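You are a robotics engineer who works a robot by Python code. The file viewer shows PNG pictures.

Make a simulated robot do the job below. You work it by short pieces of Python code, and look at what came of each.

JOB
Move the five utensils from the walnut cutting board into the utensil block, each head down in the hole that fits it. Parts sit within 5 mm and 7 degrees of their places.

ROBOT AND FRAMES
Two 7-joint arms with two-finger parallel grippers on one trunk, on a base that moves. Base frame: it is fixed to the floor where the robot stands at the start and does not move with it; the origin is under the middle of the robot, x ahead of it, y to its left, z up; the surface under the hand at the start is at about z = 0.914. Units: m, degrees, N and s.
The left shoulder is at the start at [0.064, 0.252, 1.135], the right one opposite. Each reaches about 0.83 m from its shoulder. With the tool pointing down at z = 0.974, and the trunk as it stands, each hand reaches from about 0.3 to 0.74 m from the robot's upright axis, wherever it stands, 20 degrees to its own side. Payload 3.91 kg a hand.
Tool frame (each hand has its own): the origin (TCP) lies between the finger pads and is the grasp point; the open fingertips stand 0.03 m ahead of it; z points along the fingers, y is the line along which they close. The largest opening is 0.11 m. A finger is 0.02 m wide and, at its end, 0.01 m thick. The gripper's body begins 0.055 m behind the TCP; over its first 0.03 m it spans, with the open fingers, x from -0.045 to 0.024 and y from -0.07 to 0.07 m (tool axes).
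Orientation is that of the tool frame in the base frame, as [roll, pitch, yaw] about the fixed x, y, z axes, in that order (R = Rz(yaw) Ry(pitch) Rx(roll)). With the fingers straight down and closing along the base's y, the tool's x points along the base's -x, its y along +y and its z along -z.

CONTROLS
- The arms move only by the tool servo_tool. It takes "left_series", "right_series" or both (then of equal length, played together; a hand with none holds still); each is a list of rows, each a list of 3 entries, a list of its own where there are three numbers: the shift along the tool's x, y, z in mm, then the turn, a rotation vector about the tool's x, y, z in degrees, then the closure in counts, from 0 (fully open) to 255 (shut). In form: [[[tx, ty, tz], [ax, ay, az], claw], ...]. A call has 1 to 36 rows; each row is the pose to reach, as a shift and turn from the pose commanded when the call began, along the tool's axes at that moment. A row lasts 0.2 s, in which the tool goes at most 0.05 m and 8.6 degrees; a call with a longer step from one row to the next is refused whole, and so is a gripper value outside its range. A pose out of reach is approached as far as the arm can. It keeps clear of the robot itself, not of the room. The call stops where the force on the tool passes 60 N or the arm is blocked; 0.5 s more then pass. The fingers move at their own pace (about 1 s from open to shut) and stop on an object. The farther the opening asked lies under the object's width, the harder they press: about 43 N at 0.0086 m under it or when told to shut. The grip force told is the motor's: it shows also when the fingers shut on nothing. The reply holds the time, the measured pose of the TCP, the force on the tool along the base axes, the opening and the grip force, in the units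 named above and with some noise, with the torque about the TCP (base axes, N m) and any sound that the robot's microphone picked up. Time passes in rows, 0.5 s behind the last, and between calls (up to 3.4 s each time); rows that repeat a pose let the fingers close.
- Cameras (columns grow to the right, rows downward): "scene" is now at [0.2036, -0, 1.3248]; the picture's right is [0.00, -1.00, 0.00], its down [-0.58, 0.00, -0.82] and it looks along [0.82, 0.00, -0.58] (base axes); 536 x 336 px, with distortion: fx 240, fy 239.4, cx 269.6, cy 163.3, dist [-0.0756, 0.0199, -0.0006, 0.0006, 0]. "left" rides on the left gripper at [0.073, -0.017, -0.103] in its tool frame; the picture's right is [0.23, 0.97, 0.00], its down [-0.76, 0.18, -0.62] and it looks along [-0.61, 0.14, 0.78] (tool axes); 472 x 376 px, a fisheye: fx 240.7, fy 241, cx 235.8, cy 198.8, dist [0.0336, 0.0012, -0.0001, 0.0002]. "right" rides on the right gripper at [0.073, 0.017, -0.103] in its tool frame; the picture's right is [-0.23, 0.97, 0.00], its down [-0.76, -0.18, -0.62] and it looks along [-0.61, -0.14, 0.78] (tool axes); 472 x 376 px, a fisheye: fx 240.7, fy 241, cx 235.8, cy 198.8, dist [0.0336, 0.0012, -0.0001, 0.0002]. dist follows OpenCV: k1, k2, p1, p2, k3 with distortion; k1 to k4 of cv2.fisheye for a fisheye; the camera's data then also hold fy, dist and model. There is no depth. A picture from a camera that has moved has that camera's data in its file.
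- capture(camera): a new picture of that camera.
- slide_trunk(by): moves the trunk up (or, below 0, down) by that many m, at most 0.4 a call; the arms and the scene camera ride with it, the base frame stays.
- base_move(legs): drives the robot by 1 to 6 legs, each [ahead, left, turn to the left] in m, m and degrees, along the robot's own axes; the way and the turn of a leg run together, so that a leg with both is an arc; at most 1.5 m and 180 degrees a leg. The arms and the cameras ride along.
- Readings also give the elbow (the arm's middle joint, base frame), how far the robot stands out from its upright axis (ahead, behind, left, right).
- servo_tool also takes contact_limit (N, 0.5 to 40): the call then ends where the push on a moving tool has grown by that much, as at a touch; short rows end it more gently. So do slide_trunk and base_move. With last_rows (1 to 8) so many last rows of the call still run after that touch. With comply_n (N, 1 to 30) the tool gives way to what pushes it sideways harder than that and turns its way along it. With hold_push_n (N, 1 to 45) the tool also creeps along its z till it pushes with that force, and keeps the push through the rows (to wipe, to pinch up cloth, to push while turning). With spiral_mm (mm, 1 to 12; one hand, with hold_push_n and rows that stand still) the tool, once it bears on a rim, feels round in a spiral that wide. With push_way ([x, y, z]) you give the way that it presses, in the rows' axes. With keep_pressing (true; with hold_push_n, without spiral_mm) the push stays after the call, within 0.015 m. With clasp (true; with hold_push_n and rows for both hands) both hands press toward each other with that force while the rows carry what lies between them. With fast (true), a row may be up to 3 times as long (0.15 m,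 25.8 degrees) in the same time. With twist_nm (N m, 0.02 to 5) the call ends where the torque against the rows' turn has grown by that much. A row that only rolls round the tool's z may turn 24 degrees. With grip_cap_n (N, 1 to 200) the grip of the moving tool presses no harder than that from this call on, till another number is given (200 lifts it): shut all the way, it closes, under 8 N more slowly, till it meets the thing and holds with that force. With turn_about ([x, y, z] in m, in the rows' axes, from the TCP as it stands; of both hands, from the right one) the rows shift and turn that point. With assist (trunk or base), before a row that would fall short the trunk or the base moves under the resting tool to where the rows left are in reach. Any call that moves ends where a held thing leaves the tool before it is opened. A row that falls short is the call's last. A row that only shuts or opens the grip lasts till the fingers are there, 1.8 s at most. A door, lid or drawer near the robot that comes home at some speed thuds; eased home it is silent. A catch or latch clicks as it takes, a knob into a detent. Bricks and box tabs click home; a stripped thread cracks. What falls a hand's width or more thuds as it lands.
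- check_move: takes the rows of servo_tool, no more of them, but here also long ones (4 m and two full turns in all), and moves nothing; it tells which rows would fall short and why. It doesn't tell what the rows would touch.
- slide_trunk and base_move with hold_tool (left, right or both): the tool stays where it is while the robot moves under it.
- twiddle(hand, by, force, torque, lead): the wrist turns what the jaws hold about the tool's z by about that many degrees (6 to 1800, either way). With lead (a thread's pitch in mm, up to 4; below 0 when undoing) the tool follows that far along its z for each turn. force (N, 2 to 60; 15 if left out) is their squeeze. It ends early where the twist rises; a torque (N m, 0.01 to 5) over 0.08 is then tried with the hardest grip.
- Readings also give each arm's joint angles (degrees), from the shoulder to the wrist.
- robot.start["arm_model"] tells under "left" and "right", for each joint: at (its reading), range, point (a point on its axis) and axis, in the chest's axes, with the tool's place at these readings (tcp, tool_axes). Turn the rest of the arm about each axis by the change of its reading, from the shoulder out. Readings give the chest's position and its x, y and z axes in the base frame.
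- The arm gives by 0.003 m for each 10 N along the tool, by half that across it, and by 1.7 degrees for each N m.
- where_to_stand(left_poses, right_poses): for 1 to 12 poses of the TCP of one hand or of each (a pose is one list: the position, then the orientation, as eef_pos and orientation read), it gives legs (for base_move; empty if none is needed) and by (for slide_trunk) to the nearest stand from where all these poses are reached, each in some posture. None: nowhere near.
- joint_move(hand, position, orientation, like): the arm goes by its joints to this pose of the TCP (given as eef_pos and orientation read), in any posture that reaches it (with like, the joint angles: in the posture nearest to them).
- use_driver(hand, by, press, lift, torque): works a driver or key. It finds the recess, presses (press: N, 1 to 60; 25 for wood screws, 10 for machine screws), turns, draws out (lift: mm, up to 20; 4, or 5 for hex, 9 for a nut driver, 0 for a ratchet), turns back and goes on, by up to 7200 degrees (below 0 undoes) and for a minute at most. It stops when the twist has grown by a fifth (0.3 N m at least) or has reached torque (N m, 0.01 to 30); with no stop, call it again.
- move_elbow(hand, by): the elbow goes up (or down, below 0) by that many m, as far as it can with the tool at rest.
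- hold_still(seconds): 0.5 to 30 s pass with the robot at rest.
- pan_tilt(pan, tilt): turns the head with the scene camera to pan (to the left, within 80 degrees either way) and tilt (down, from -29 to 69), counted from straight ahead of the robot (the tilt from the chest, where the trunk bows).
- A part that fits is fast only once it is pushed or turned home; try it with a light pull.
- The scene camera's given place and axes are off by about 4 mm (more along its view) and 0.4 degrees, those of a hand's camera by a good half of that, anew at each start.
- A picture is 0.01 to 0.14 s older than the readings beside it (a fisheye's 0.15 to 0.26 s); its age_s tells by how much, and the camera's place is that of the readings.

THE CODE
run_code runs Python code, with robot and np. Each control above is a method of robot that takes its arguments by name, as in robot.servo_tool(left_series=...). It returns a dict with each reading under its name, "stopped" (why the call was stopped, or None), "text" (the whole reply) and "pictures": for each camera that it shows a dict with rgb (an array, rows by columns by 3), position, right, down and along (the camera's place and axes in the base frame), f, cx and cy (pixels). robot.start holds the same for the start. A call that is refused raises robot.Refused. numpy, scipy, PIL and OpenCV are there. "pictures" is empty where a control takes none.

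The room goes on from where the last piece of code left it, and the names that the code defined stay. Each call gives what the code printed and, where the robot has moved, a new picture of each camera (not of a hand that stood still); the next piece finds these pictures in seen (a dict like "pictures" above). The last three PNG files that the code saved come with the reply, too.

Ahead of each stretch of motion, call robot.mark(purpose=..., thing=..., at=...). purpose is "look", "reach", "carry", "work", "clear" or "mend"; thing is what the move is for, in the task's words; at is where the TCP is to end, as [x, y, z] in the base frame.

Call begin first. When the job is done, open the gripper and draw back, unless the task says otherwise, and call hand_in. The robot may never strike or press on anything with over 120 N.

Request:
begin()

```text
The code runs in /workdir/runs/start0.
time_s: 0.0
left_eef_pos: [0.3548, 0.0868, 1.2484]
left_orientation: [-179.9, 0.0, -180.0]
left_force: [-0.8, 0.1, 0.3]
left_ft_torque: [-0.01, 0.01, 0.05]
left_grip_width: 0.11
left_grasp_force: 0.0
left_joint angles: [145.3, 23.5, -67.6, 101.4, 125.5, -114.4, 91.3]
left_elbow: [0.3365, 0.3599, 1.2965]
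right_eef_pos: [0.3542, -0.2484, 1.2278]
right_orientation: [-179.9, 0.1, 180.0]
right_force: [-0.3, -0.1, -0.2]
right_ft_torque: [-0.01, 0.02, -0.03]
right_grip_width: 0.1102
right_grasp_force: 0.0
right_joint angles: [18.0, 139.0, 41.6, 112.8, -36.0, 90.1, -134.3]
right_elbow: [0.1271, -0.4582, 1.3936]
trunk travel left (down, up): [-0.399, 0.116]
robot x, y, heading: [-0.0002, -0.0022, -0.0]
stands out: [0.423, 0.291, 0.429, 0.535]
chest position: [0.0455, 0.0007, 1.1437]
chest axes: [[0.8916, 0.0, -0.4528], [0.0, 1.0, 0.0], [0.4528, 0.0, 0.8916]]
head pan, tilt: [0.0, 35.2]
at 0 s; pictures: scene, right, left
```

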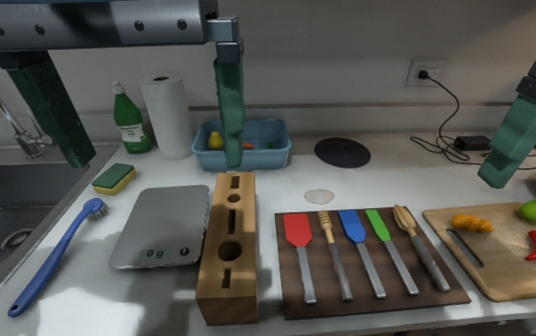

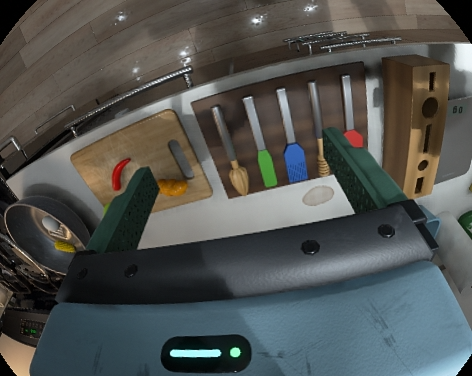

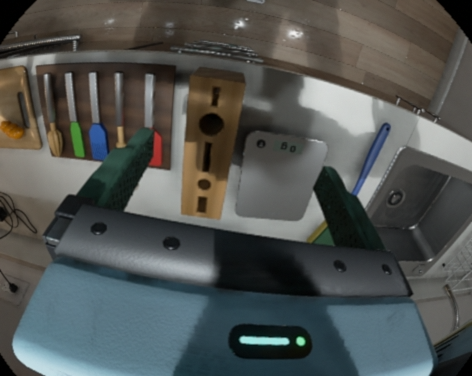

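```python
import numpy as np, cv2
from PIL import Image
print(robot.start.keys())
P=robot.start['pictures']
for k,v in P.items():
    print(k,{a:(b if a!='rgb' else b.shape) for a,b in v.items()})
print(robot.start['arm_model'])
def up(p,box,s,name):
    im=Image.fromarray(p['rgb']).crop(box)
    im=im.resize((im.width*s,im.height*s),Image.BICUBIC); im.save(name)
up(P['scene'],(180,150,480,336),5,'a.png')
up(P['right'],(180,40,472,230),5,'b.png')
up(P['left'],(20,40,280,240),5,'c.png')
```

```text
dict_keys(['stopped', 'text', 'time_s', 'left_eef_pos', 'left_orientation', 'left_force', 'left_ft_torque', 'left_grip_width', 'left_grasp_force', 'left_joint angles', 'left_elbow', 'right_eef_pos', 'right_orientation', 'right_force', 'right_ft_torque', 'right_grip_width', 'right_grasp_force', 'right_joint angles', 'right_elbow', 'trunk travel left (down, up)', 'robot x, y, heading', 'stands out', 'chest position', 'chest axes', 'head pan, tilt', 'pictures', 'arm_model'])
scene {'position': array([ 0.2036, -0.    ,  1.3248]), 'right': array([ 0., -1.,  0.]), 'down': array([-0.577 ,  0.    , -0.8168]), 'along': array([ 0.8168,  0.    , -0.577 ]), 'f': 240.0, 'cx': 269.6, 'cy': 163.3, 'fy': 239.4, 'dist': array([-0.0756,  0.0199, -0.0006,  0.0006,  0.    ]), 'model': 'radial', 'age_s': 0.041, 'rgb': (336, 536, 3)}
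right {'position': array([ 0.2803, -0.2317,  1.3314]), 'right': array([0.2272, 0.9738, 0.0012]), 'down': array([ 0.7618, -0.1785,  0.6228]), 'along': array([ 0.6067, -0.1407, -0.7824]), 'f': 240.7, 'cx': 235.8, 'cy': 198.8, 'fy': 241.0, 'dist': array([ 0.0336,  0.0012, -0.0001,  0.0002]), 'model': 'fisheye', 'age_s': 0.253, 'rgb': (376, 472, 3)}
left {'position': array([0.2826, 0.0684, 1.3516]), 'right': array([-2.274e-01,  9.738e-01, -1.000e-04]), 'down': array([0.7622, 0.1781, 0.6223]), 'along': array([ 0.606 ,  0.1414, -0.7828]), 'f': 240.7, 'cx': 235.8, 'cy': 198.8, 'fy': 241.0, 'dist': array([ 0.0336,  0.0012, -0.0001,  0.0002]), 'model': 'fisheye', 'age_s': 0.171, 'rgb': (376, 472, 3)}
{'left': {'at': [145.32, 23.48, -67.61, 101.44, 125.52, -114.39, 91.28], 'range': [[-66.0, 170.0], [-23.0, 147.0], [-147.0, 147.0], [2.0, 144.0], [-164.0, 164.0], [-115.0, 115.0], [-172.0, 172.0]], 'point': [[0.02, 0.182, 0.0], [0.02, 0.252, 0.0], [0.0721, 0.2918, 0.0753], [0.1906, 0.3592, 0.2666], [0.1851, 0.2763, 0.3273], [0.1423, 0.0862, 0.4024], [0.1672, 0.0862, 0.3534]], 'axis': [[0.0, -1.0, 0.0], [-0.8224, 0.0, 0.569], [-0.5218, -0.3984, -0.7543], [0.8467, -0.3494, -0.4012], [0.2052, 0.9102, -0.3598], [-0.8915, 0.0221, -0.4525], [-0.4526, 0.0009, 0.8917]], 'slides': [False, False, False, False, False, False, False], 'tcp': [0.2283, 0.086, 0.233], 'tool_axes': [[-0.8917, -0.0002, -0.4526], [0.0002, 1.0, -0.0009], [0.4526, -0.0009, -0.8917]]}, 'right': {'at': [18.03, 138.95, 41.64, 112.77, -35.99, 90.15, -134.26], 'range': [[-66.0, 170.0], [-23.0, 147.0], [-147.0, 147.0], [2.0, 144.0], [-164.0, 164.0], [-115.0, 115.0], [-172.0, 172.0]], 'point': [[0.02, -0.182, 0.0], [0.02, -0.252, 0.0], [-0.0033, -0.3176, 0.0716], [-0.0404, -0.4555, 0.258], [0.0208, -0.3974, 0.3167], [0.1506, -0.2478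, 0.3832], [0.1755, -0.2478, 0.3341]], 'axis': [[0.0, -1.0, 0.0], [-0.9509, 0.0, -0.3096], [-0.2335, -0.6567, 0.7171], [-0.7837, 0.5637, 0.261], [0.6211, 0.7162, 0.3183], [-0.6386, 0.6979, -0.3244], [0.4528, 0.0, -0.8916]], 'slides': [False, False, False, False, False, False, False], 'tcp': [0.2366, -0.2478, 0.2138], 'tool_axes': [[-0.8916, 0.0, -0.4528], [0.0, 1.0, 0.0], [0.4528, 0.0, -0.8916]]}}
at 0 s; pictures: a.png, b.png, c.png
```

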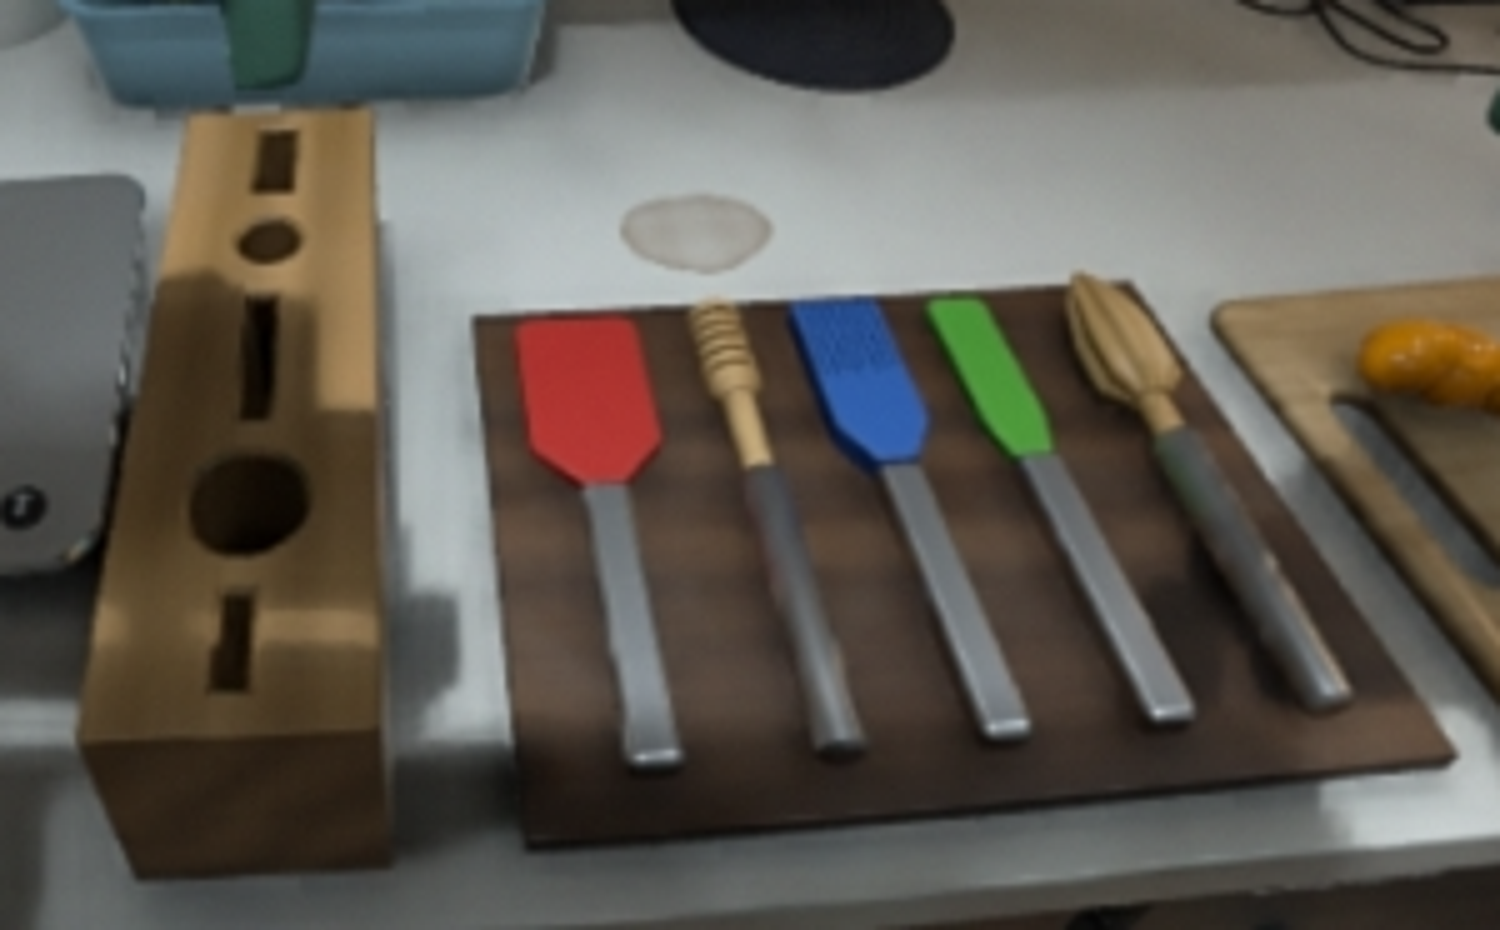

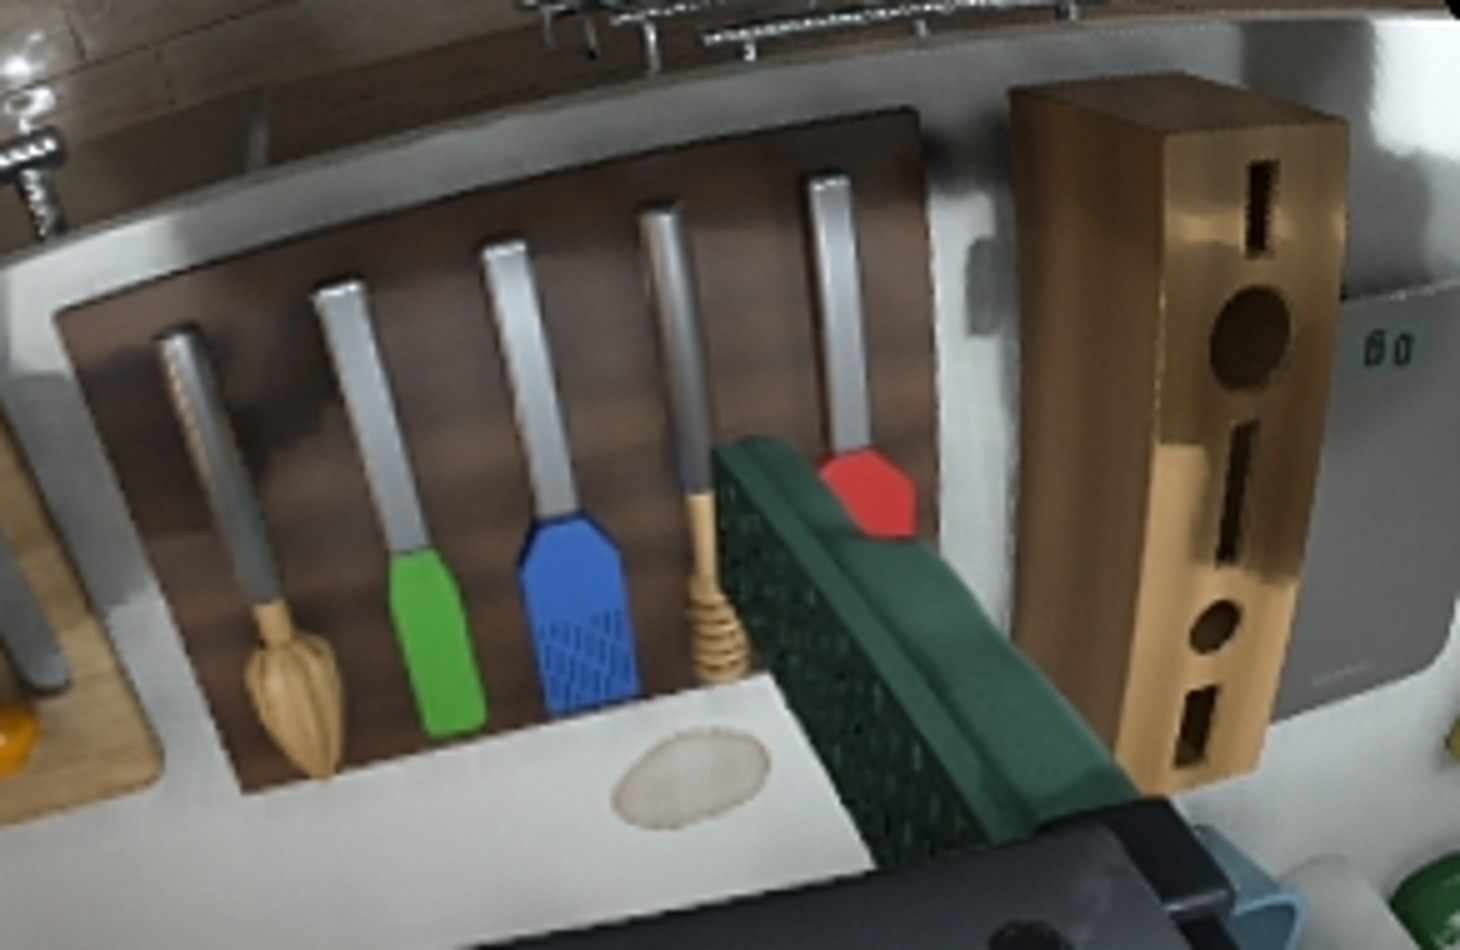

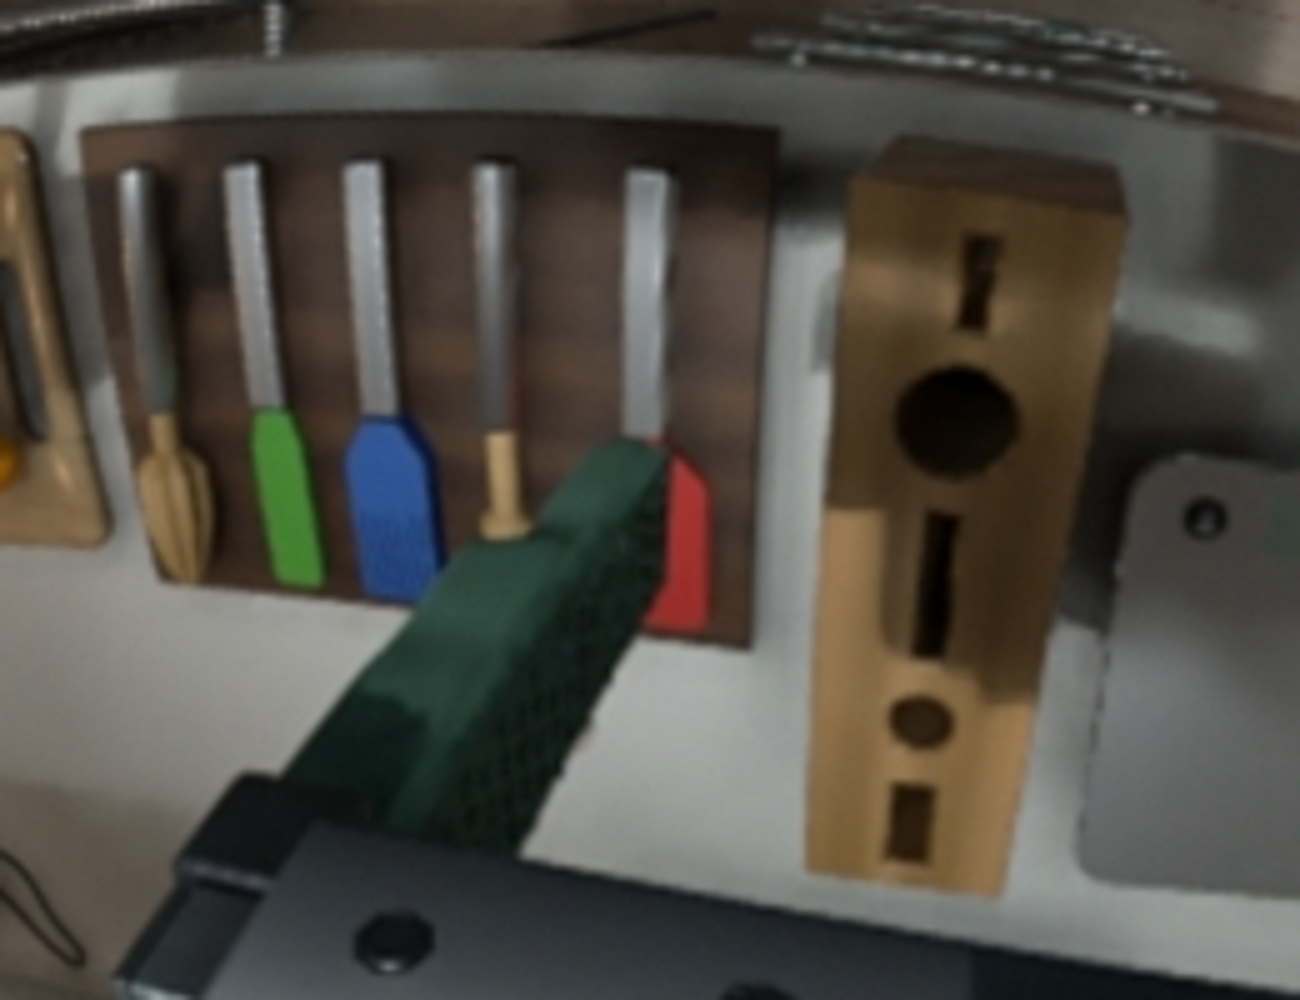

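```python
from scipy.spatial.transform import Rotation as Rot, Slerp
from scipy.optimize import least_squares
np.set_printoptions(precision=4,suppress=True,linewidth=160)
def K(p): return np.array([[p['f'],0,p['cx']],[0,p['fy'],p['cy']],[0,0,1.]])
def Rc(p): 
    M=np.array([p['right'],p['down'],p['along']],float).T
    u,s,vt=np.linalg.svd(M); return u@vt
def ray(p,uv):
    uv=np.array(uv,float).reshape(-1,1,2)
    if p['model']=='fisheye': n=cv2.fisheye.undistortPoints(uv,K(p),np.array(p['dist'],float))
    else: n=cv2.undistortPointsIter(uv,K(p),np.array(p['dist'],float),None,None,(3,50,1e-9))
    n=n.reshape(-1,2); d=np.c_[n,np.ones(len(n))]@Rc(p).T
    return d/np.linalg.norm(d,axis=1,keepdims=True)
def proj(p,X):
    X=np.array(X,float).reshape(-1,3); c=(X-p['position'])@Rc(p)
    D=p['dist']
    if p['model']=='fisheye':
        r=np.hypot(c[:,0],c[:,1]); th=np.arctan2(r,c[:,2]); td=th*(1+D[0]*th**2+D[1]*th**4+D[2]*th**6+D[3]*th**8)
        x=c[:,0]/np.maximum(r,1e-9)*td; y=c[:,1]/np.maximum(r,1e-9)*td
    else:
        a=c[:,0]/c[:,2]; b=c[:,1]/c[:,2]; r2=a*a+b*b; k=1+D[0]*r2+D[1]*r2**2+D[4]*r2**3
        x=a*k+2*D[2]*a*b+D[3]*(r2+2*a*a); y=b*k+D[2]*(r2+2*b*b)+2*D[3]*a*b
    return np.c_[p['f']*x+p['cx'],p['fy']*y+p['cy']]
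def onz(p,uv,z):
    d=ray(p,uv); t=(z-p['position'][2])/d[:,2]; return p['position']+d*t[:,None]
def tri(obs):
    A=np.zeros((3,3)); b=np.zeros(3)
    for p,uv in obs:
        d=ray(p,uv)[0]; M=np.eye(3)-np.outer(d,d); A+=M; b+=M@p['position']
    X=np.linalg.solve(A,b)
    return X,[ (proj(p,X)[0]-np.array(uv)).round(1).tolist() for p,uv in obs]
def avg(cam,n=8):
    ps=[robot.capture(camera=cam)['pictures'][cam] for _ in range(n)]
    p=dict(ps[-1]); p['rgb']=np.mean([q['rgb'].astype(float) for q in ps],0).round().astype(np.uint8)
    for k in ('position','right','down','along'): p[k]=np.mean([q[k] for q in ps],0)
    return p
S0,R0,L0=avg('scene'),avg('right'),avg('left')
for p in (S0,R0,L0): print(p['position'],p['along'])
fa=lambda x,y:(180+(x+.5)/5-.5,150+(y+.5)/5-.5)
fb=lambda x,y:(180+(x+.5)/5-.5,40+(y+.5)/5-.5)
fc=lambda x,y:(20+(x+.5)/5-.5,40+(y+.5)/5-.5)
pts={'blk near L':((80,742),(1349,120),(1128,213)),'blk near R':((382,730),(1165,134),(850,178)),
'blk far L':((190,114),(1259,768),(1002,897)),'blk far R':((373,109),None,(806,869)),
'blk bot near L':((137,880),(1185,72),(1117,165)),'blk bot near R':((392,865),(1010,90),(900,136)),
'h1':((232,642),(1261,208),(978,282)),'h2':((249,504),(1250,338),(957,422)),'h3':((259,357),(1237,493),(936,585)),'h4':((269,241),(1215,626),(920,722)),'h5':((276,161),(1197,727),(910,823)),
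'brd nearL':((525,846),(917,107),(779,128)),'brd nearR':((1455,757),(54,316),(80,130)),'brd farL':((473,316),None,(751,649)),'brd farR':((1130,281),(243,795),(160,580)),
'red end':((654,755),(829,178),(650,172)),'red neck':((606,485),(850,450),None),
'blue end':((1005,725),(504,247),(364,163)),'blue neck':((900,462),(557,516),(381,418)),
'green end':((1170,708),(338,287),(243,165)),'green neck':((1037,455),(411,551),(269,409)),
'honey neck':((760,466),(699,492),(499,432)),'reamer neck':((1168,428),(268,603),(162,416))}
for k,(a,b,c) in pts.items():
    o=[]
    if a:o.append((P['scene'],fa(*a)))
    if b:o.append((P['right'],fb(*b)))
    if c:o.append((P['left'],fc(*c)))
    print(k,*tri(o))
```

```text
[0.2036 0.     1.3248] [ 0.8168  0.     -0.577 ]
[ 0.2803 -0.2317  1.3314] [ 0.6067 -0.1407 -0.7824]
[0.2826 0.0684 1.3516] [ 0.606   0.1414 -0.7828]
blk near L [0.3453 0.0952 1.0102] [[-0.4, 1.9], [0.5, 0.7], [-0.8, 0.7]]
blk near R [0.3507 0.0179 1.0089] [[-0.3, 1.5], [0.4, 0.9], [-0.5, 0.2]]
blk far L [0.6043 0.1104 1.0138] [[-0.1, 1.6], [0.4, -0.2], [-0.8, 1.7]]
blk far R [0.5928 0.0337 1.0272] [[-1.1, 0.9], [-1.4, 0.8]]
blk bot near L [0.3452 0.0949 0.9212] [[-0.2, 1.4], [0.4, 0.5], [-0.4, 0.4]]
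blk bot near R [0.3519 0.0187 0.9152] [[-0.4, 1.8], [0.4, 0.6], [-0.8, 0.6]]
h1 [0.3743 0.0594 1.0091] [[0.2, 1.5], [0.5, 0.6], [-0.2, 0.6]]
h2 [0.4186 0.061  1.0085] [[-0.1, 1.5], [0.5, 0.5], [-0.6, 0.7]]
h3 [0.475  0.0645 1.0104] [[0.1, 1.4], [0.5, 0.3], [-0.5, 1.0]]
h4 [0.5307 0.0676 1.0104] [[0.2, 1.7], [0.6, 0.2], [-0.5, 1.4]]
h5 [0.5774 0.0705 1.0108] [[0.1, 1.5], [0.5, -0.1], [-0.6, 1.6]]
brd nearL [ 0.3553 -0.0228  0.9206] [[-0.1, 1.9], [0.5, 0.7], [-0.6, 0.7]]
brd nearR [ 0.3756 -0.3342  0.9172] [[-0.4, 2.0], [0.4, 0.3], [-1.1, 0.9]]
brd farL [ 0.5568 -0.0076  0.944 ] [[-1.0, 0.8], [-1.2, 0.7]]
brd farR [ 0.5944 -0.3205  0.9199] [[-0.3, 1.9], [0.4, -0.3], [-1.2, 1.8]]
red end [ 0.3754 -0.0639  0.9343] [[0.0, 2.7], [0.8, 0.9], [-0.9, 1.1]]
red neck [ 0.478  -0.0595  0.9355] [[0.3, 0.9], [0.5, 0.9]]
blue end [ 0.383  -0.1788  0.933 ] [[0.0, 2.6], [0.7, 0.5], [-1.2, 1.4]]
blue neck [ 0.486  -0.1739  0.9329] [[-0.3, 2.1], [0.6, 0.6], [-1.1, 1.1]]
green end [ 0.3862 -0.2352  0.9329] [[-0.1, 2.9], [0.8, 0.8], [-1.4, 1.3]]
green neck [ 0.4886 -0.2295  0.9327] [[-0.3, 1.9], [0.5, 0.3], [-1.1, 1.2]]
honey neck [ 0.4851 -0.1194  0.9335] [[0.0, 1.9], [0.6, 0.2], [-0.8, 1.4]]
reamer neck [ 0.4958 -0.2853  0.9375] [[-0.0, 2.2], [0.6, 0.2], [-1.1, 1.5]]
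at 0 s; pictures: none, as the robot has not moved
```

```python
def ortho(p,z,x0,x1,y0,y1,res=0.00025,grid=0.01):
    xs=np.arange(x1,x0,-res); ys=np.arange(y1,y0,-res)
    Xg,Yg=np.meshgrid(xs,ys,indexing='ij')
    uv=proj(p,np.c_[Xg.ravel(),Yg.ravel(),np.full(Xg.size,z)]).astype(np.float32)
    im=cv2.remap(p['rgb'],uv[:,0].reshape(Xg.shape),uv[:,1].reshape(Xg.shape),cv2.INTER_CUBIC)
    im=(255*(im/255.)**0.7).astype(np.uint8)
    for x in np.arange(np.ceil(x0/grid)*grid,x1,grid):
        r=int(round((x1-x)/res)); cv2.line(im,(0,r),(10,r),(255,255,0),1); cv2.putText(im,'%.0f'%(x*1000),(12,r+4),0,0.35,(255,255,0),1)
    for y in np.arange(np.ceil(y0/grid)*grid,y1,grid):
        c=int(round((y1-y)/res)); cv2.line(im,(c,0),(c,10),(255,255,0),1); cv2.putText(im,'%.0f'%(y*1000),(c-10,22),0,0.35,(255,255,0),1)
    return im
Image.fromarray(np.hstack([ortho(p,1.009,0.33,0.62,0.0,0.12) for p in (S0,R0,L0)])).save('a.png')
Image.fromarray(ortho(S0,0.932,0.35,0.62,-0.34,-0.0)).save('b.png')
Image.fromarray(ortho(R0,0.932,0.35,0.62,-0.34,-0.0)).save('c.png')
```

```text
at 0 s; pictures: a.png, b.png, c.png
```

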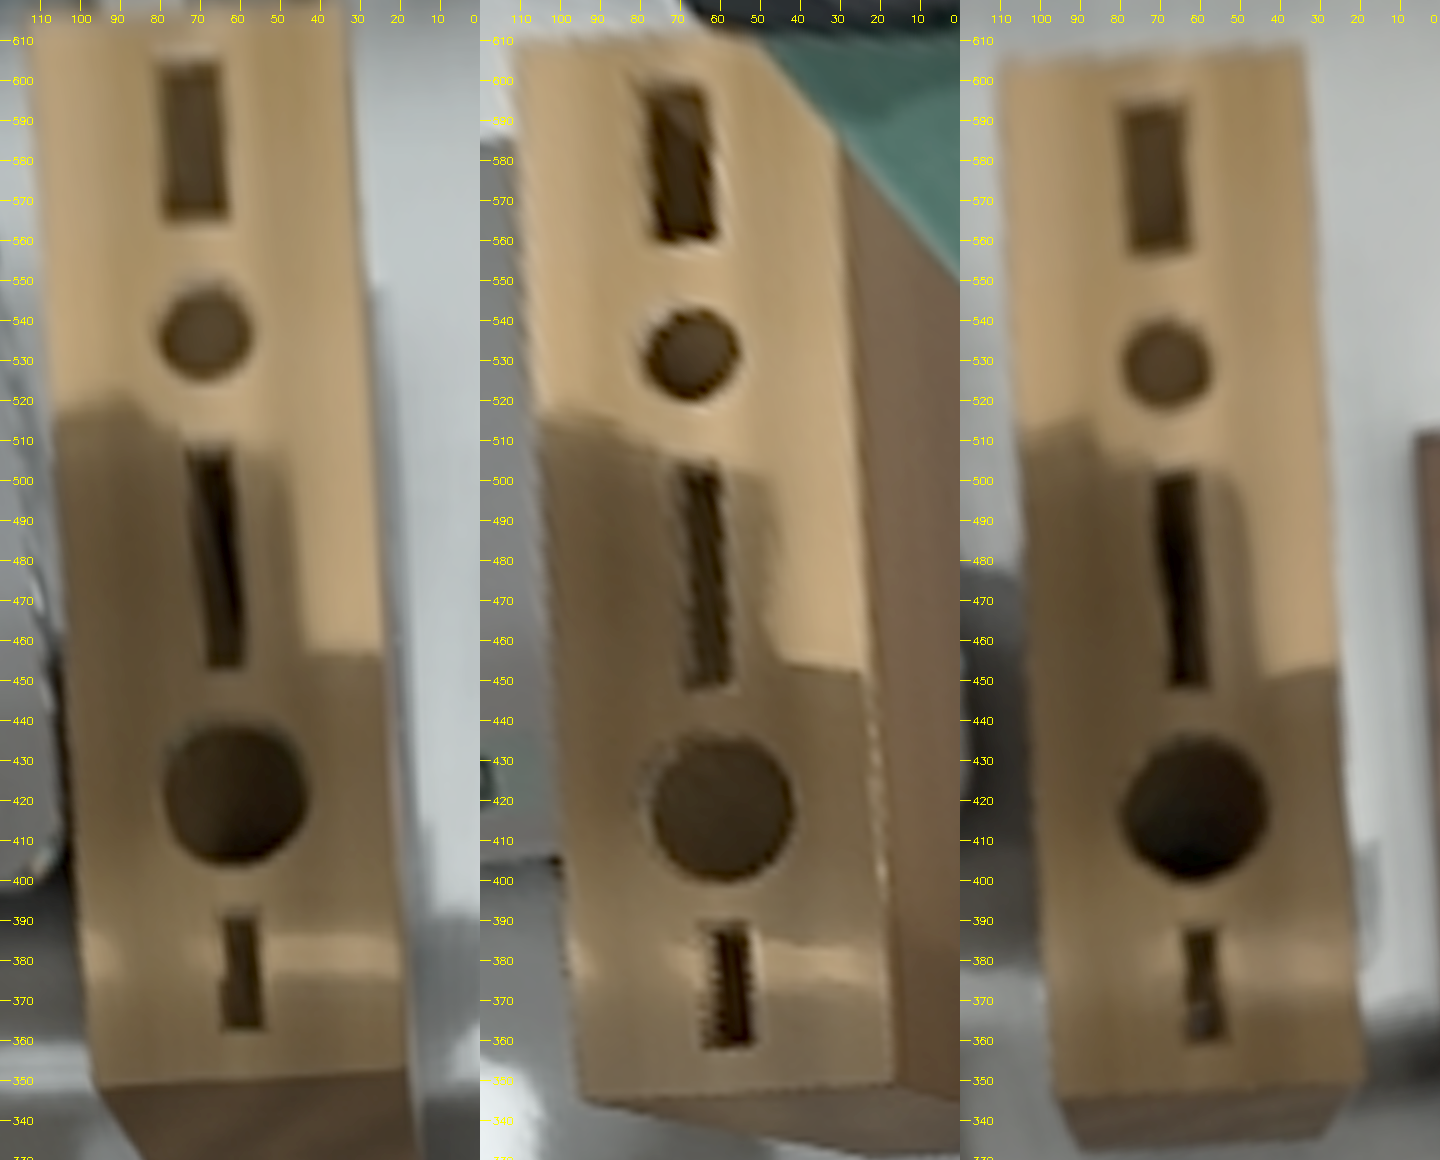

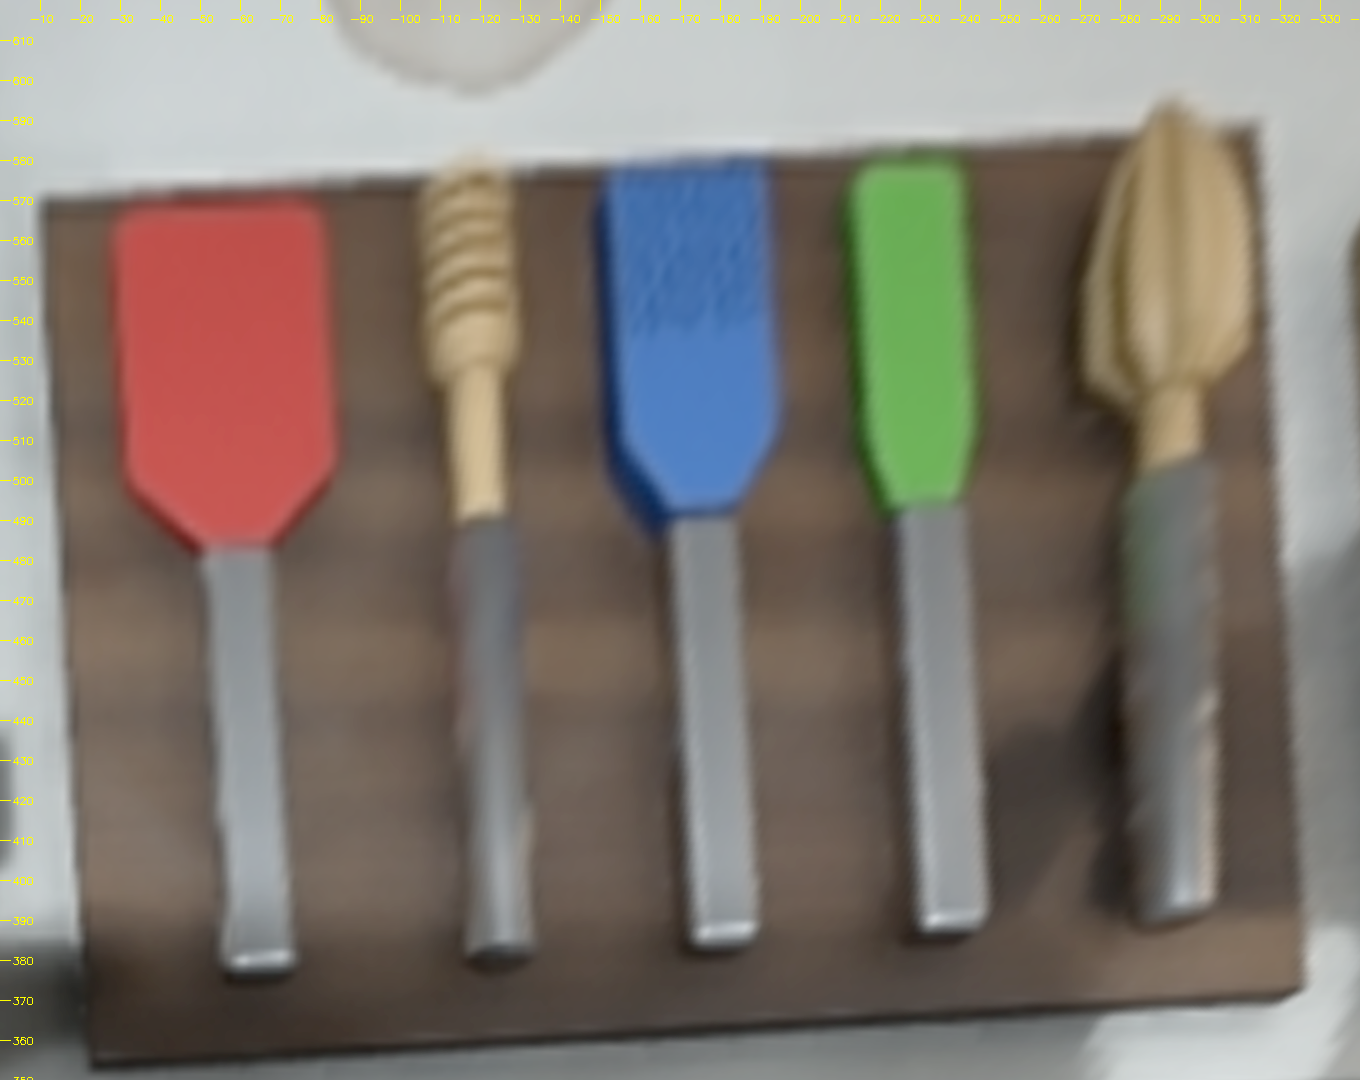

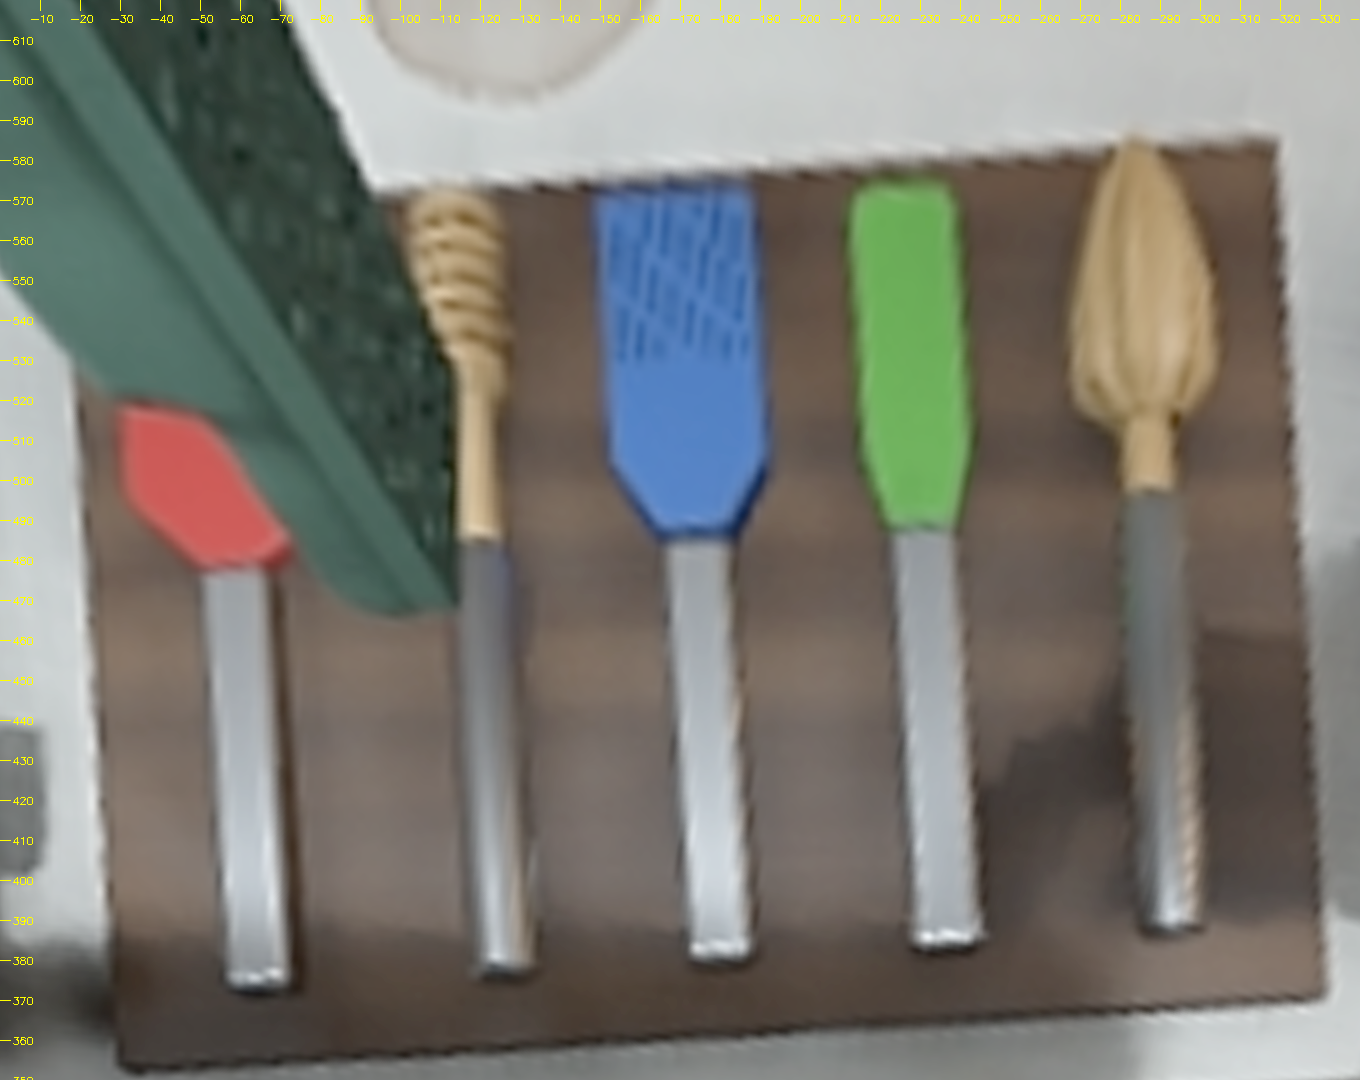

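```python
def RM(o): return Rot.from_euler('xyz',o,degrees=True).as_matrix()
def EU(R): return Rot.from_matrix(R).as_euler('xyz',degrees=True)
def Rz(a): return Rot.from_euler('z',a,degrees=True).as_matrix()
def Ry(a): return Rot.from_euler('y',a,degrees=True).as_matrix()
def Rx(a): return Rot.from_euler('x',a,degrees=True).as_matrix()
DOWN=np.diag([-1.,1,-1])
def state(n=6):
    rs=[robot.capture(camera='scene') for _ in range(n)]
    return rs
r=robot.capture(camera='scene'); print(r.keys()); print(r['text'])
def rel(cur,poses,claws):
    p0,R0_=cur; rows=[]
    for (p,R),c in zip(poses,claws):
        rows.append([(R0_.T@(np.array(p)-p0)*1000).round(3).tolist(),Rot.from_matrix(R0_.T@R).as_rotvec(degrees=True).round(3).tolist(),int(round(c))])
    return rows
st=robot.start
CMD={h:(np.array(st[h+'_eef_pos']),RM(st[h+'_orientation'])) for h in ('left','right')}
YAW=3.2
RG=Rz(YAW)@DOWN
RI=Rz(YAW)@Rz(-90)@Ry(90)@DOWN
print(RI)
# left options
optA=(np.array([0.475,0.16,1.14]),Rx(-50)@Rz(-90)@DOWN)
optB=(np.array([0.475,0.16,1.06]),Rx(10)@Rz(90)@Ry(90)@DOWN)
for o in (optA,optB):
    print(o[1])
    print(robot.check_move(left_series=rel(CMD['left'],[o],[0]))['text'])
for g,h in (((0.44,-0.176),(0.577,0.07)),((0.445,-0.232),(0.374,0.059)),((0.435,-0.061),(0.475,0.0645))):
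    poses=[((g[0],g[1],1.03),RG),((g[0],g[1],0.953),RG),((g[0],g[1],1.05),RG),((h[0],h[1]-0.025,1.16),RI),((h[0],h[1]-0.025,1.055),RI),((h[0],h[1]-0.08,1.06),RI),((0.44,-0.12,1.03),RG)]
    print(robot.check_move(right_series=rel(CMD['right'],poses,[0]*7))['text'])
```

```text
dict_keys(['stopped', 'text', 'taken', 'pictures'])
taken
[[-0.      0.9984 -0.0558]
 [ 0.      0.0558  0.9984]
 [ 1.      0.     -0.    ]]
[[-0.      1.      0.    ]
 [ 0.6428  0.     -0.766 ]
 [-0.766  -0.     -0.6428]]
every row is in reach
[[-0.     -1.     -0.    ]
 [-0.1736  0.     -0.9848]
 [ 0.9848  0.     -0.1736]]
every row is in reach
right hand would fall short: row 4, 5, 6, 7 (row 4: joint 2 at its end (1 is at the shoulder); short by 0.168 m and 71.0 degrees; another posture of the arm reaches the last pose; with assist the robot looks for a place from which the rows are in reach)
every row is in reach
right hand would fall short: row 1, 2, 3, 4 (row 1: joint 2 at its end (1 is at the shoulder); short by 0.078 m and 2.0 degrees; another posture of the arm reaches the last pose; with assist the robot looks for a place from which the rows are in reach)
at 0 s; pictures: scene
```

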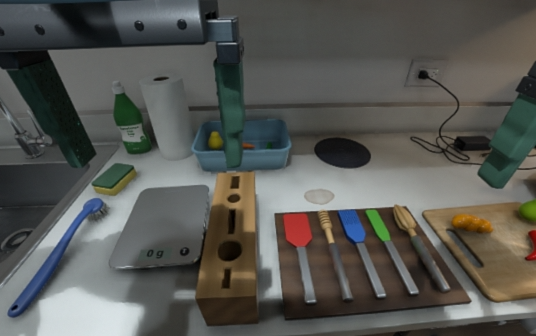

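```python
AM=st['arm_model']
CH=(np.array(st['chest position']),np.array(st['chest axes']).T)
def fk(h,q,ch=None,full=False):
    ch=ch or CH; m=AM[h]; R=np.eye(3); t=np.zeros(3); pts=[]; axs=[]
    for i in range(7):
        a=np.array(m['axis'][i]); a=a/np.linalg.norm(a); p=np.array(m['point'][i])
        pts.append(ch[0]+ch[1]@(R@p+t)); axs.append(ch[1]@R@a)
        Ri=cv2.Rodrigues(a*np.radians(q[i]-m['at'][i]))[0]
        t=R@(p-Ri@p)+t; R=R@Ri
    P_=ch[0]+ch[1]@(R@np.array(m['tcp'])+t); Rt=ch[1]@R@np.array(m['tool_axes']).T
    return (P_,Rt,np.array(pts),np.array(axs)) if full else (P_,Rt)
print(fk('right',st['right_joint angles'],full=True)[:3])
def ik(h,p,R,q0,ch=None,it=60):
    q=np.array(q0,float); rg=np.array(AM[h]['range'])
    for _ in range(it):
        P_,Rt,pts,axs=fk(h,q,ch,True)
        e=np.r_[p-P_,0.3*Rot.from_matrix(R@Rt.T).as_rotvec()]
        if np.linalg.norm(e)<2e-4: return q,True,pts
        J=np.vstack([np.cross(axs,P_-pts).T,0.3*axs.T])
        dq=np.degrees(J.T@np.linalg.solve(J@J.T+1e-4*np.eye(6),e)); dq*=min(1,25/abs(dq).max())
        q=np.clip(q+dq,rg[:,0],rg[:,1])
    return q,False,pts
rng=np.random.default_rng(0)
def scan(h,p,R,n=60,ch=None):
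    rg=np.array(AM[h]['range']); out=[]
    for _ in range(n):
        q,ok,pts=ik(h,np.array(p),R,rng.uniform(rg[:,0],rg[:,1]),ch)
        if ok: out.append(np.r_[q.round(),pts[3].round(3)])
    out=np.array(sorted(out,key=lambda a:a[-1])); return out
for nm,p,R in (('g blue',(0.44,-0.176,0.953),RG),('g red',(0.435,-0.061,0.953),RG),('i5 up',(0.577,0.045,1.16),RI),('i1 dn',(0.374,0.034,1.055),RI)):
    print(nm); o=scan('right',p,R); print(o[::max(1,len(o)//12)])
```

```text
(array([ 0.3534, -0.247 ,  1.2268]), array([[-1.    , -0.0006, -0.0005],
       [-0.0006,  1.    , -0.0007],
       [ 0.0005, -0.0007, -1.    ]]), array([[ 0.0633, -0.1813,  1.1346],
       [ 0.0633, -0.2513,  1.1346],
       [ 0.075 , -0.3168,  1.2091],
       [ 0.1265, -0.4546,  1.3922],
       [ 0.2077, -0.3965,  1.4166],
       [ 0.3535, -0.2469,  1.4168],
       [ 0.3534, -0.2469,  1.3617]]))
g blue
[[  89.      37.     -55.     117.      77.    -115.      68.       0.32    -0.432    1.019]
 [  89.      37.     -55.     117.      77.    -115.      68.       0.32    -0.432    1.019]
 [  89.      37.     -55.     117.      77.    -115.      68.       0.32    -0.432    1.019]
 [  89.      37.     -55.     117.      77.    -115.      68.       0.32    -0.432    1.019]
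 [  90.      37.     -55.     117.    -102.     114.    -112.       0.32    -0.433    1.022]
 [  91.      38.     -57.     117.      78.    -113.      68.       0.32    -0.436    1.028]
 [  94.      39.     -61.     117.    -100.     110.    -111.       0.321   -0.443    1.042]
 [  99.      41.     -67.     117.     -97.     106.    -111.       0.322   -0.45     1.063]
 [ -66.     136.      95.     117.      89.     -94.      70.       0.323   -0.461    1.124]
 [ -66.     136.      95.     117.      89.     -94.      70.       0.323   -0.461    1.124]
 [ 142.      39.    -119.     117.     102.     -71.      68.       0.317   -0.443    1.238]
 [ 145.      38.    -122.     117.     104.     -68.      67.       0.316   -0.437    1.25 ]
 [ 148.      36.    -127.     117.     106.     -65.      66.       0.314   -0.429    1.266]
 [ 153.      33.    -133.     117.     -70.      60.    -116.       0.31    -0.416    1.288]
 [ -27.     147.      47.     117.     110.     -59.      64.       0.31    -0.414    1.29 ]
 [ -27.     147.      47.     117.     110.     -59.      64.       0.31    -0.414    1.29 ]
 [ -27.     147.      47.     117.     110.     -59.      64.       0.31    -0.414    1.29 ]
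 [ -27.     147.      47.     117.     -70.      59.    -116.       0.31    -0.414    1.29 ]
 [ -27.     147.      47.     117.     -70.      59.    -116.       0.31    -0.414    1.29 ]
 [ 155.      31.    -136.     117.     -68.      57.    -117.       0.308   -0.406    1.301]]
g red
[[  94.      19.     -62.     110.      74.    -115.      78.       0.366   -0.336    1.02 ]
 [  94.      19.     -62.     110.      74.    -115.      78.       0.366   -0.336    1.02 ]
 [  94.      19.     -62.     110.      74.    -115.      78.       0.366   -0.336    1.02 ]
 [  94.      19.     -62.     110.      74.    -115.      78.       0.366   -0.336    1.02 ]
 [  94.      19.     -62.     110.      74.    -115.      78.       0.366   -0.336    1.02 ]
 [  94.      19.     -62.     110.      74.    -115.      78.       0.366   -0.336    1.02 ]
 [  94.      19.     -62.     110.    -106.     115.    -101.       0.366   -0.336    1.02 ]
 [  94.      19.     -62.     110.      74.    -115.      78.       0.366   -0.336    1.02 ]
 [  94.      19.     -62.     110.    -106.     115.    -101.       0.366   -0.336    1.02 ]
 [ 101.      22.     -70.     110.    -100.     108.    -100.       0.372   -0.35     1.055]
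 [ 116.      25.     -87.     110.     -90.      92.     -98.       0.378   -0.364    1.131]
 [ 122.      25.     -94.     110.      93.     -87.      82.       0.377   -0.364    1.159]
 [ 123.      25.     -95.     110.     -86.      86.     -99.       0.377   -0.363    1.163]
 [ 142.      19.    -118.     110.     108.     -66.      77.       0.361   -0.336    1.261]
 [ 159.       7.    -137.     110.     -51.      47.    -115.       0.326   -0.273    1.339]]
i5 up
[[  82.     -10.      -6.      78.     -97.      85.     -46.       0.348   -0.189    0.971]
 [  82.     -22.      10.      78.    -112.      97.     -50.       0.335   -0.131    0.983]
 [  82.     -23.      12.      78.    -113.      98.     -50.       0.334   -0.127    0.984]
 [  91.      13.     -39.      78.     117.     -59.     129.       0.369   -0.306    1.012]
 [ 101.      21.     -58.      78.     -42.      48.     -61.       0.375   -0.345    1.06 ]
 [ 104.      23.     -65.      78.     -34.      46.     -66.       0.376   -0.354    1.078]
 [ 114.      25.     -81.      78.     -12.      42.     -79.       0.377   -0.367    1.124]
 [ 119.      26.     -89.      78.      -1.      41.     -87.       0.376   -0.369    1.148]
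 [ 127.      25.    -101.      78.    -164.     -42.      82.       0.374   -0.366    1.182]
 [ 135.      23.    -115.      78.      33.      45.    -109.       0.369   -0.355    1.219]
 [ 142.      19.    -128.      78.      49.      51.    -117.       0.364   -0.336    1.254]
 [ 149.      12.    -143.      78.    -114.     -60.      56.       0.355   -0.3      1.29 ]
 [ 151.       9.    -147.      78.    -110.     -63.      54.       0.352   -0.288    1.299]]
i1 dn
[[  47.       5.     -22.     126.     -96.      71.     -34.       0.204   -0.269    0.832]
 [  40.     -22.      -6.     126.    -109.     101.     -41.       0.163   -0.121    0.843]
 [  40.     -23.      -6.     126.    -110.     101.     -41.       0.162   -0.119    0.844]
 [  40.     -23.      -6.     126.      70.    -101.     139.       0.162   -0.119    0.844]
 [  59.      25.     -39.     126.     -86.      47.     -33.       0.247   -0.373    0.884]
 [  68.      33.     -50.     126.     -79.      35.     -36.       0.27    -0.412    0.927]
 [  90.      42.     -75.     126.     129.     -15.     123.       0.305   -0.452    1.02 ]
 [  99.      43.     -85.     126.     157.     -11.      97.       0.315   -0.456    1.055]
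 [ 107.      43.     -94.     126.      12.      10.    -115.       0.322   -0.457    1.085]
 [ 107.      43.     -95.     126.    -164.     -11.      61.       0.323   -0.456    1.088]
 [ 107.      43.     -95.     126.    -164.     -11.      61.       0.323   -0.456    1.088]
 [ 107.      43.     -95.     126.    -164.     -11.      61.       0.323   -0.456    1.088]
 [ -65.     138.      76.     126.    -136.     -14.      36.       0.33    -0.453    1.119]
 [ 121.      41.    -110.     126.      57.      18.    -156.       0.334   -0.447    1.144]
 [ -45.     145.      54.     126.      75.      30.    -170.       0.342   -0.421    1.207]
 [ -42.     147.      50.     126.    -102.     -33.       9.       0.343   -0.413    1.22 ]]
at 0 s; pictures: none, as the robot has not moved
```

```python
qs=np.array(st['right_joint angles'])
for seed in ([125,40,-100,117,-80,85,-110],[145,38,-115,117,-70,80,-110]):
    q1,ok,pts=ik('right',np.array([0.44,-0.176,1.06]),RG,seed); print(q1.round(),ok,pts[3])
    for s in np.linspace(0,1,7):
        P_,R_,pts,_=fk('right',qs+(q1-qs)*s,full=True); print(P_,R_[:,2].round(2),pts[3])
for nm,o in (('A',optA),('B',optB)):
    print(nm); oo=scan('left',*o,n=40); print(oo[::max(1,len(oo)//10)])
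    cam=o[0]+o[1]@np.array([0.073,-0.017,-0.103]); print('cam',cam)
```

```text
[ 137.   43.  -93.  114.  -73.   94. -112.] True [ 0.3127 -0.4558  1.2221]
[ 0.3534 -0.247   1.2268] [-0. -0. -1.] [ 0.1265 -0.4546  1.3922]
[ 0.3464 -0.3628  1.2229] [ 0.12  0.17 -0.98] [ 0.0555 -0.5251  1.326 ]
[ 0.347  -0.4169  1.1702] [ 0.17  0.37 -0.92] [ 0.0405 -0.5701  1.232 ]
[ 0.3758 -0.3955  1.1101] [ 0.11  0.51 -0.85] [ 0.0864 -0.5842  1.1506]
[ 0.4121 -0.3189  1.0754] [-0.01  0.53 -0.85] [ 0.1719 -0.5668  1.1167]
[ 0.4316 -0.2307  1.0635] [-0.09  0.35 -0.93] [ 0.2595 -0.5216  1.1443]
[ 0.44  -0.176  1.06 ] [ 0.  0. -1.] [ 0.3127 -0.4558  1.2221]
[ 150.   41. -110.  114.  -66.   83. -116.] True [ 0.2947 -0.4472  1.2751]
[ 0.3534 -0.247   1.2268] [-0. -0. -1.] [ 0.1265 -0.4546  1.3922]
[ 0.3468 -0.3649  1.2228] [ 0.14  0.21 -0.97] [ 0.049  -0.527   1.3228]
[ 0.3517 -0.4124  1.1679] [ 0.2   0.44 -0.88] [ 0.0365 -0.5721  1.2241]
[ 0.3859 -0.3758  1.1111] [ 0.12  0.6  -0.79] [ 0.0916 -0.584   1.146 ]
[ 0.4192 -0.286   1.0824] [-0.02  0.6  -0.8 ] [ 0.1834 -0.563   1.1275]
[ 0.4304 -0.2013  1.0684] [-0.1   0.39 -0.91] [ 0.2645 -0.5146  1.1779]
[ 0.44   -0.176   1.0599] [ 0. -0. -1.] [ 0.2947 -0.4472  1.2751]
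A
[[  84.      20.      -8.     106.      93.    -115.     -22.       0.343    0.363    0.989]
 [  84.      20.      -8.     106.      93.    -115.     -22.       0.343    0.363    0.989]
 [  84.      20.      -8.     106.     -87.     115.     158.       0.343    0.363    0.989]
 [  85.      24.     -11.     106.      96.    -111.     -22.       0.338    0.383    0.996]
 [  86.      28.     -16.     106.      99.    -106.     -23.       0.333    0.403    1.006]
 [  91.      39.     -28.     106.     107.     -94.     -26.       0.315    0.452    1.042]
 [  96.      44.     -37.     106.     112.     -87.     -28.       0.305    0.473    1.066]
 [  99.      48.     -43.     106.     -65.      83.     150.       0.298    0.485    1.083]
 [ 123.      56.     -76.     106.     -50.      68.     140.       0.269    0.514    1.164]
 [ -25.     126.      62.     106.     152.     -56.     -57.       0.242    0.507    1.257]
 [ 159.      53.    -122.     106.     -25.      54.     120.       0.238    0.504    1.269]
 [ -14.     131.      47.     106.     164.     -52.     -68.       0.231    0.491    1.298]
 [ -14.     131.      47.     106.     164.     -52.     -68.       0.231    0.491    1.298]
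 [ -14.     131.      47.     106.     164.     -52.     -68.       0.231    0.491    1.298]
 [ 169.      47.    -138.     106.     -11.      51.     109.       0.228    0.484    1.311]
 [   1.     147.      21.     106.      15.      52.      86.       0.215    0.425    1.378]
 [   1.     147.      21.     106.      15.      52.      86.       0.215    0.425    1.378]]
cam [0.458  0.2858 1.1503]
B
[[  61.       1.      16.     108.     -91.     113.     -39.       0.273    0.264    0.875]
 [  61.      -1.      18.     108.     -92.     115.     -39.       0.275    0.254    0.876]
 [  61.      -1.      18.     108.      88.    -115.     141.       0.275    0.255    0.876]
 [  69.      51.     -33.     108.     -50.      61.     -57.       0.23     0.502    0.986]
 [ 100.      64.     -77.     108.     -22.      47.     -79.       0.232    0.538    1.092]
 [ 112.      64.     -91.     108.     -13.      46.     -87.       0.235    0.539    1.119]
 [ -39.     121.      52.     108.      12.      46.    -108.       0.245    0.526    1.195]
 [ 144.      58.    -133.     108.    -164.     -46.      68.       0.247    0.522    1.206]
 [ -28.     128.      35.     108.    -152.     -49.      59.       0.255    0.505    1.241]
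 [ 153.      51.    -147.     108.    -151.     -50.      57.       0.256    0.502    1.245]
 [ -17.     147.      10.     108.    -126.     -64.      38.       0.28     0.429    1.318]]
cam [0.492  0.2488 1.1498]
at 0 s; pictures: none, as the robot has not moved
```

```python
robot.mark(purpose='reach',thing='blue pastry brush',at=[0.443,-0.176,0.953])
r=robot.joint_move(hand='right',position=[0.443,-0.176,1.06],orientation=EU(RG).tolist(),like=[130,42,-97,114,-78,88,-112])
print(r['text'])
CMD['right']=(np.array([0.443,-0.176,1.06]),RG)
```

```text
Traceback (most recent call last):
  File "code7", line 3, in <module>
    r=robot.joint_move(hand='right',position=[0.443,-0.176,1.06],orientation=EU(RG).tolist(),like=[130,42,-97,114,-78,88,-112])
Refused: it found no way there; nothing moved
at 0 s; pictures: scene
```

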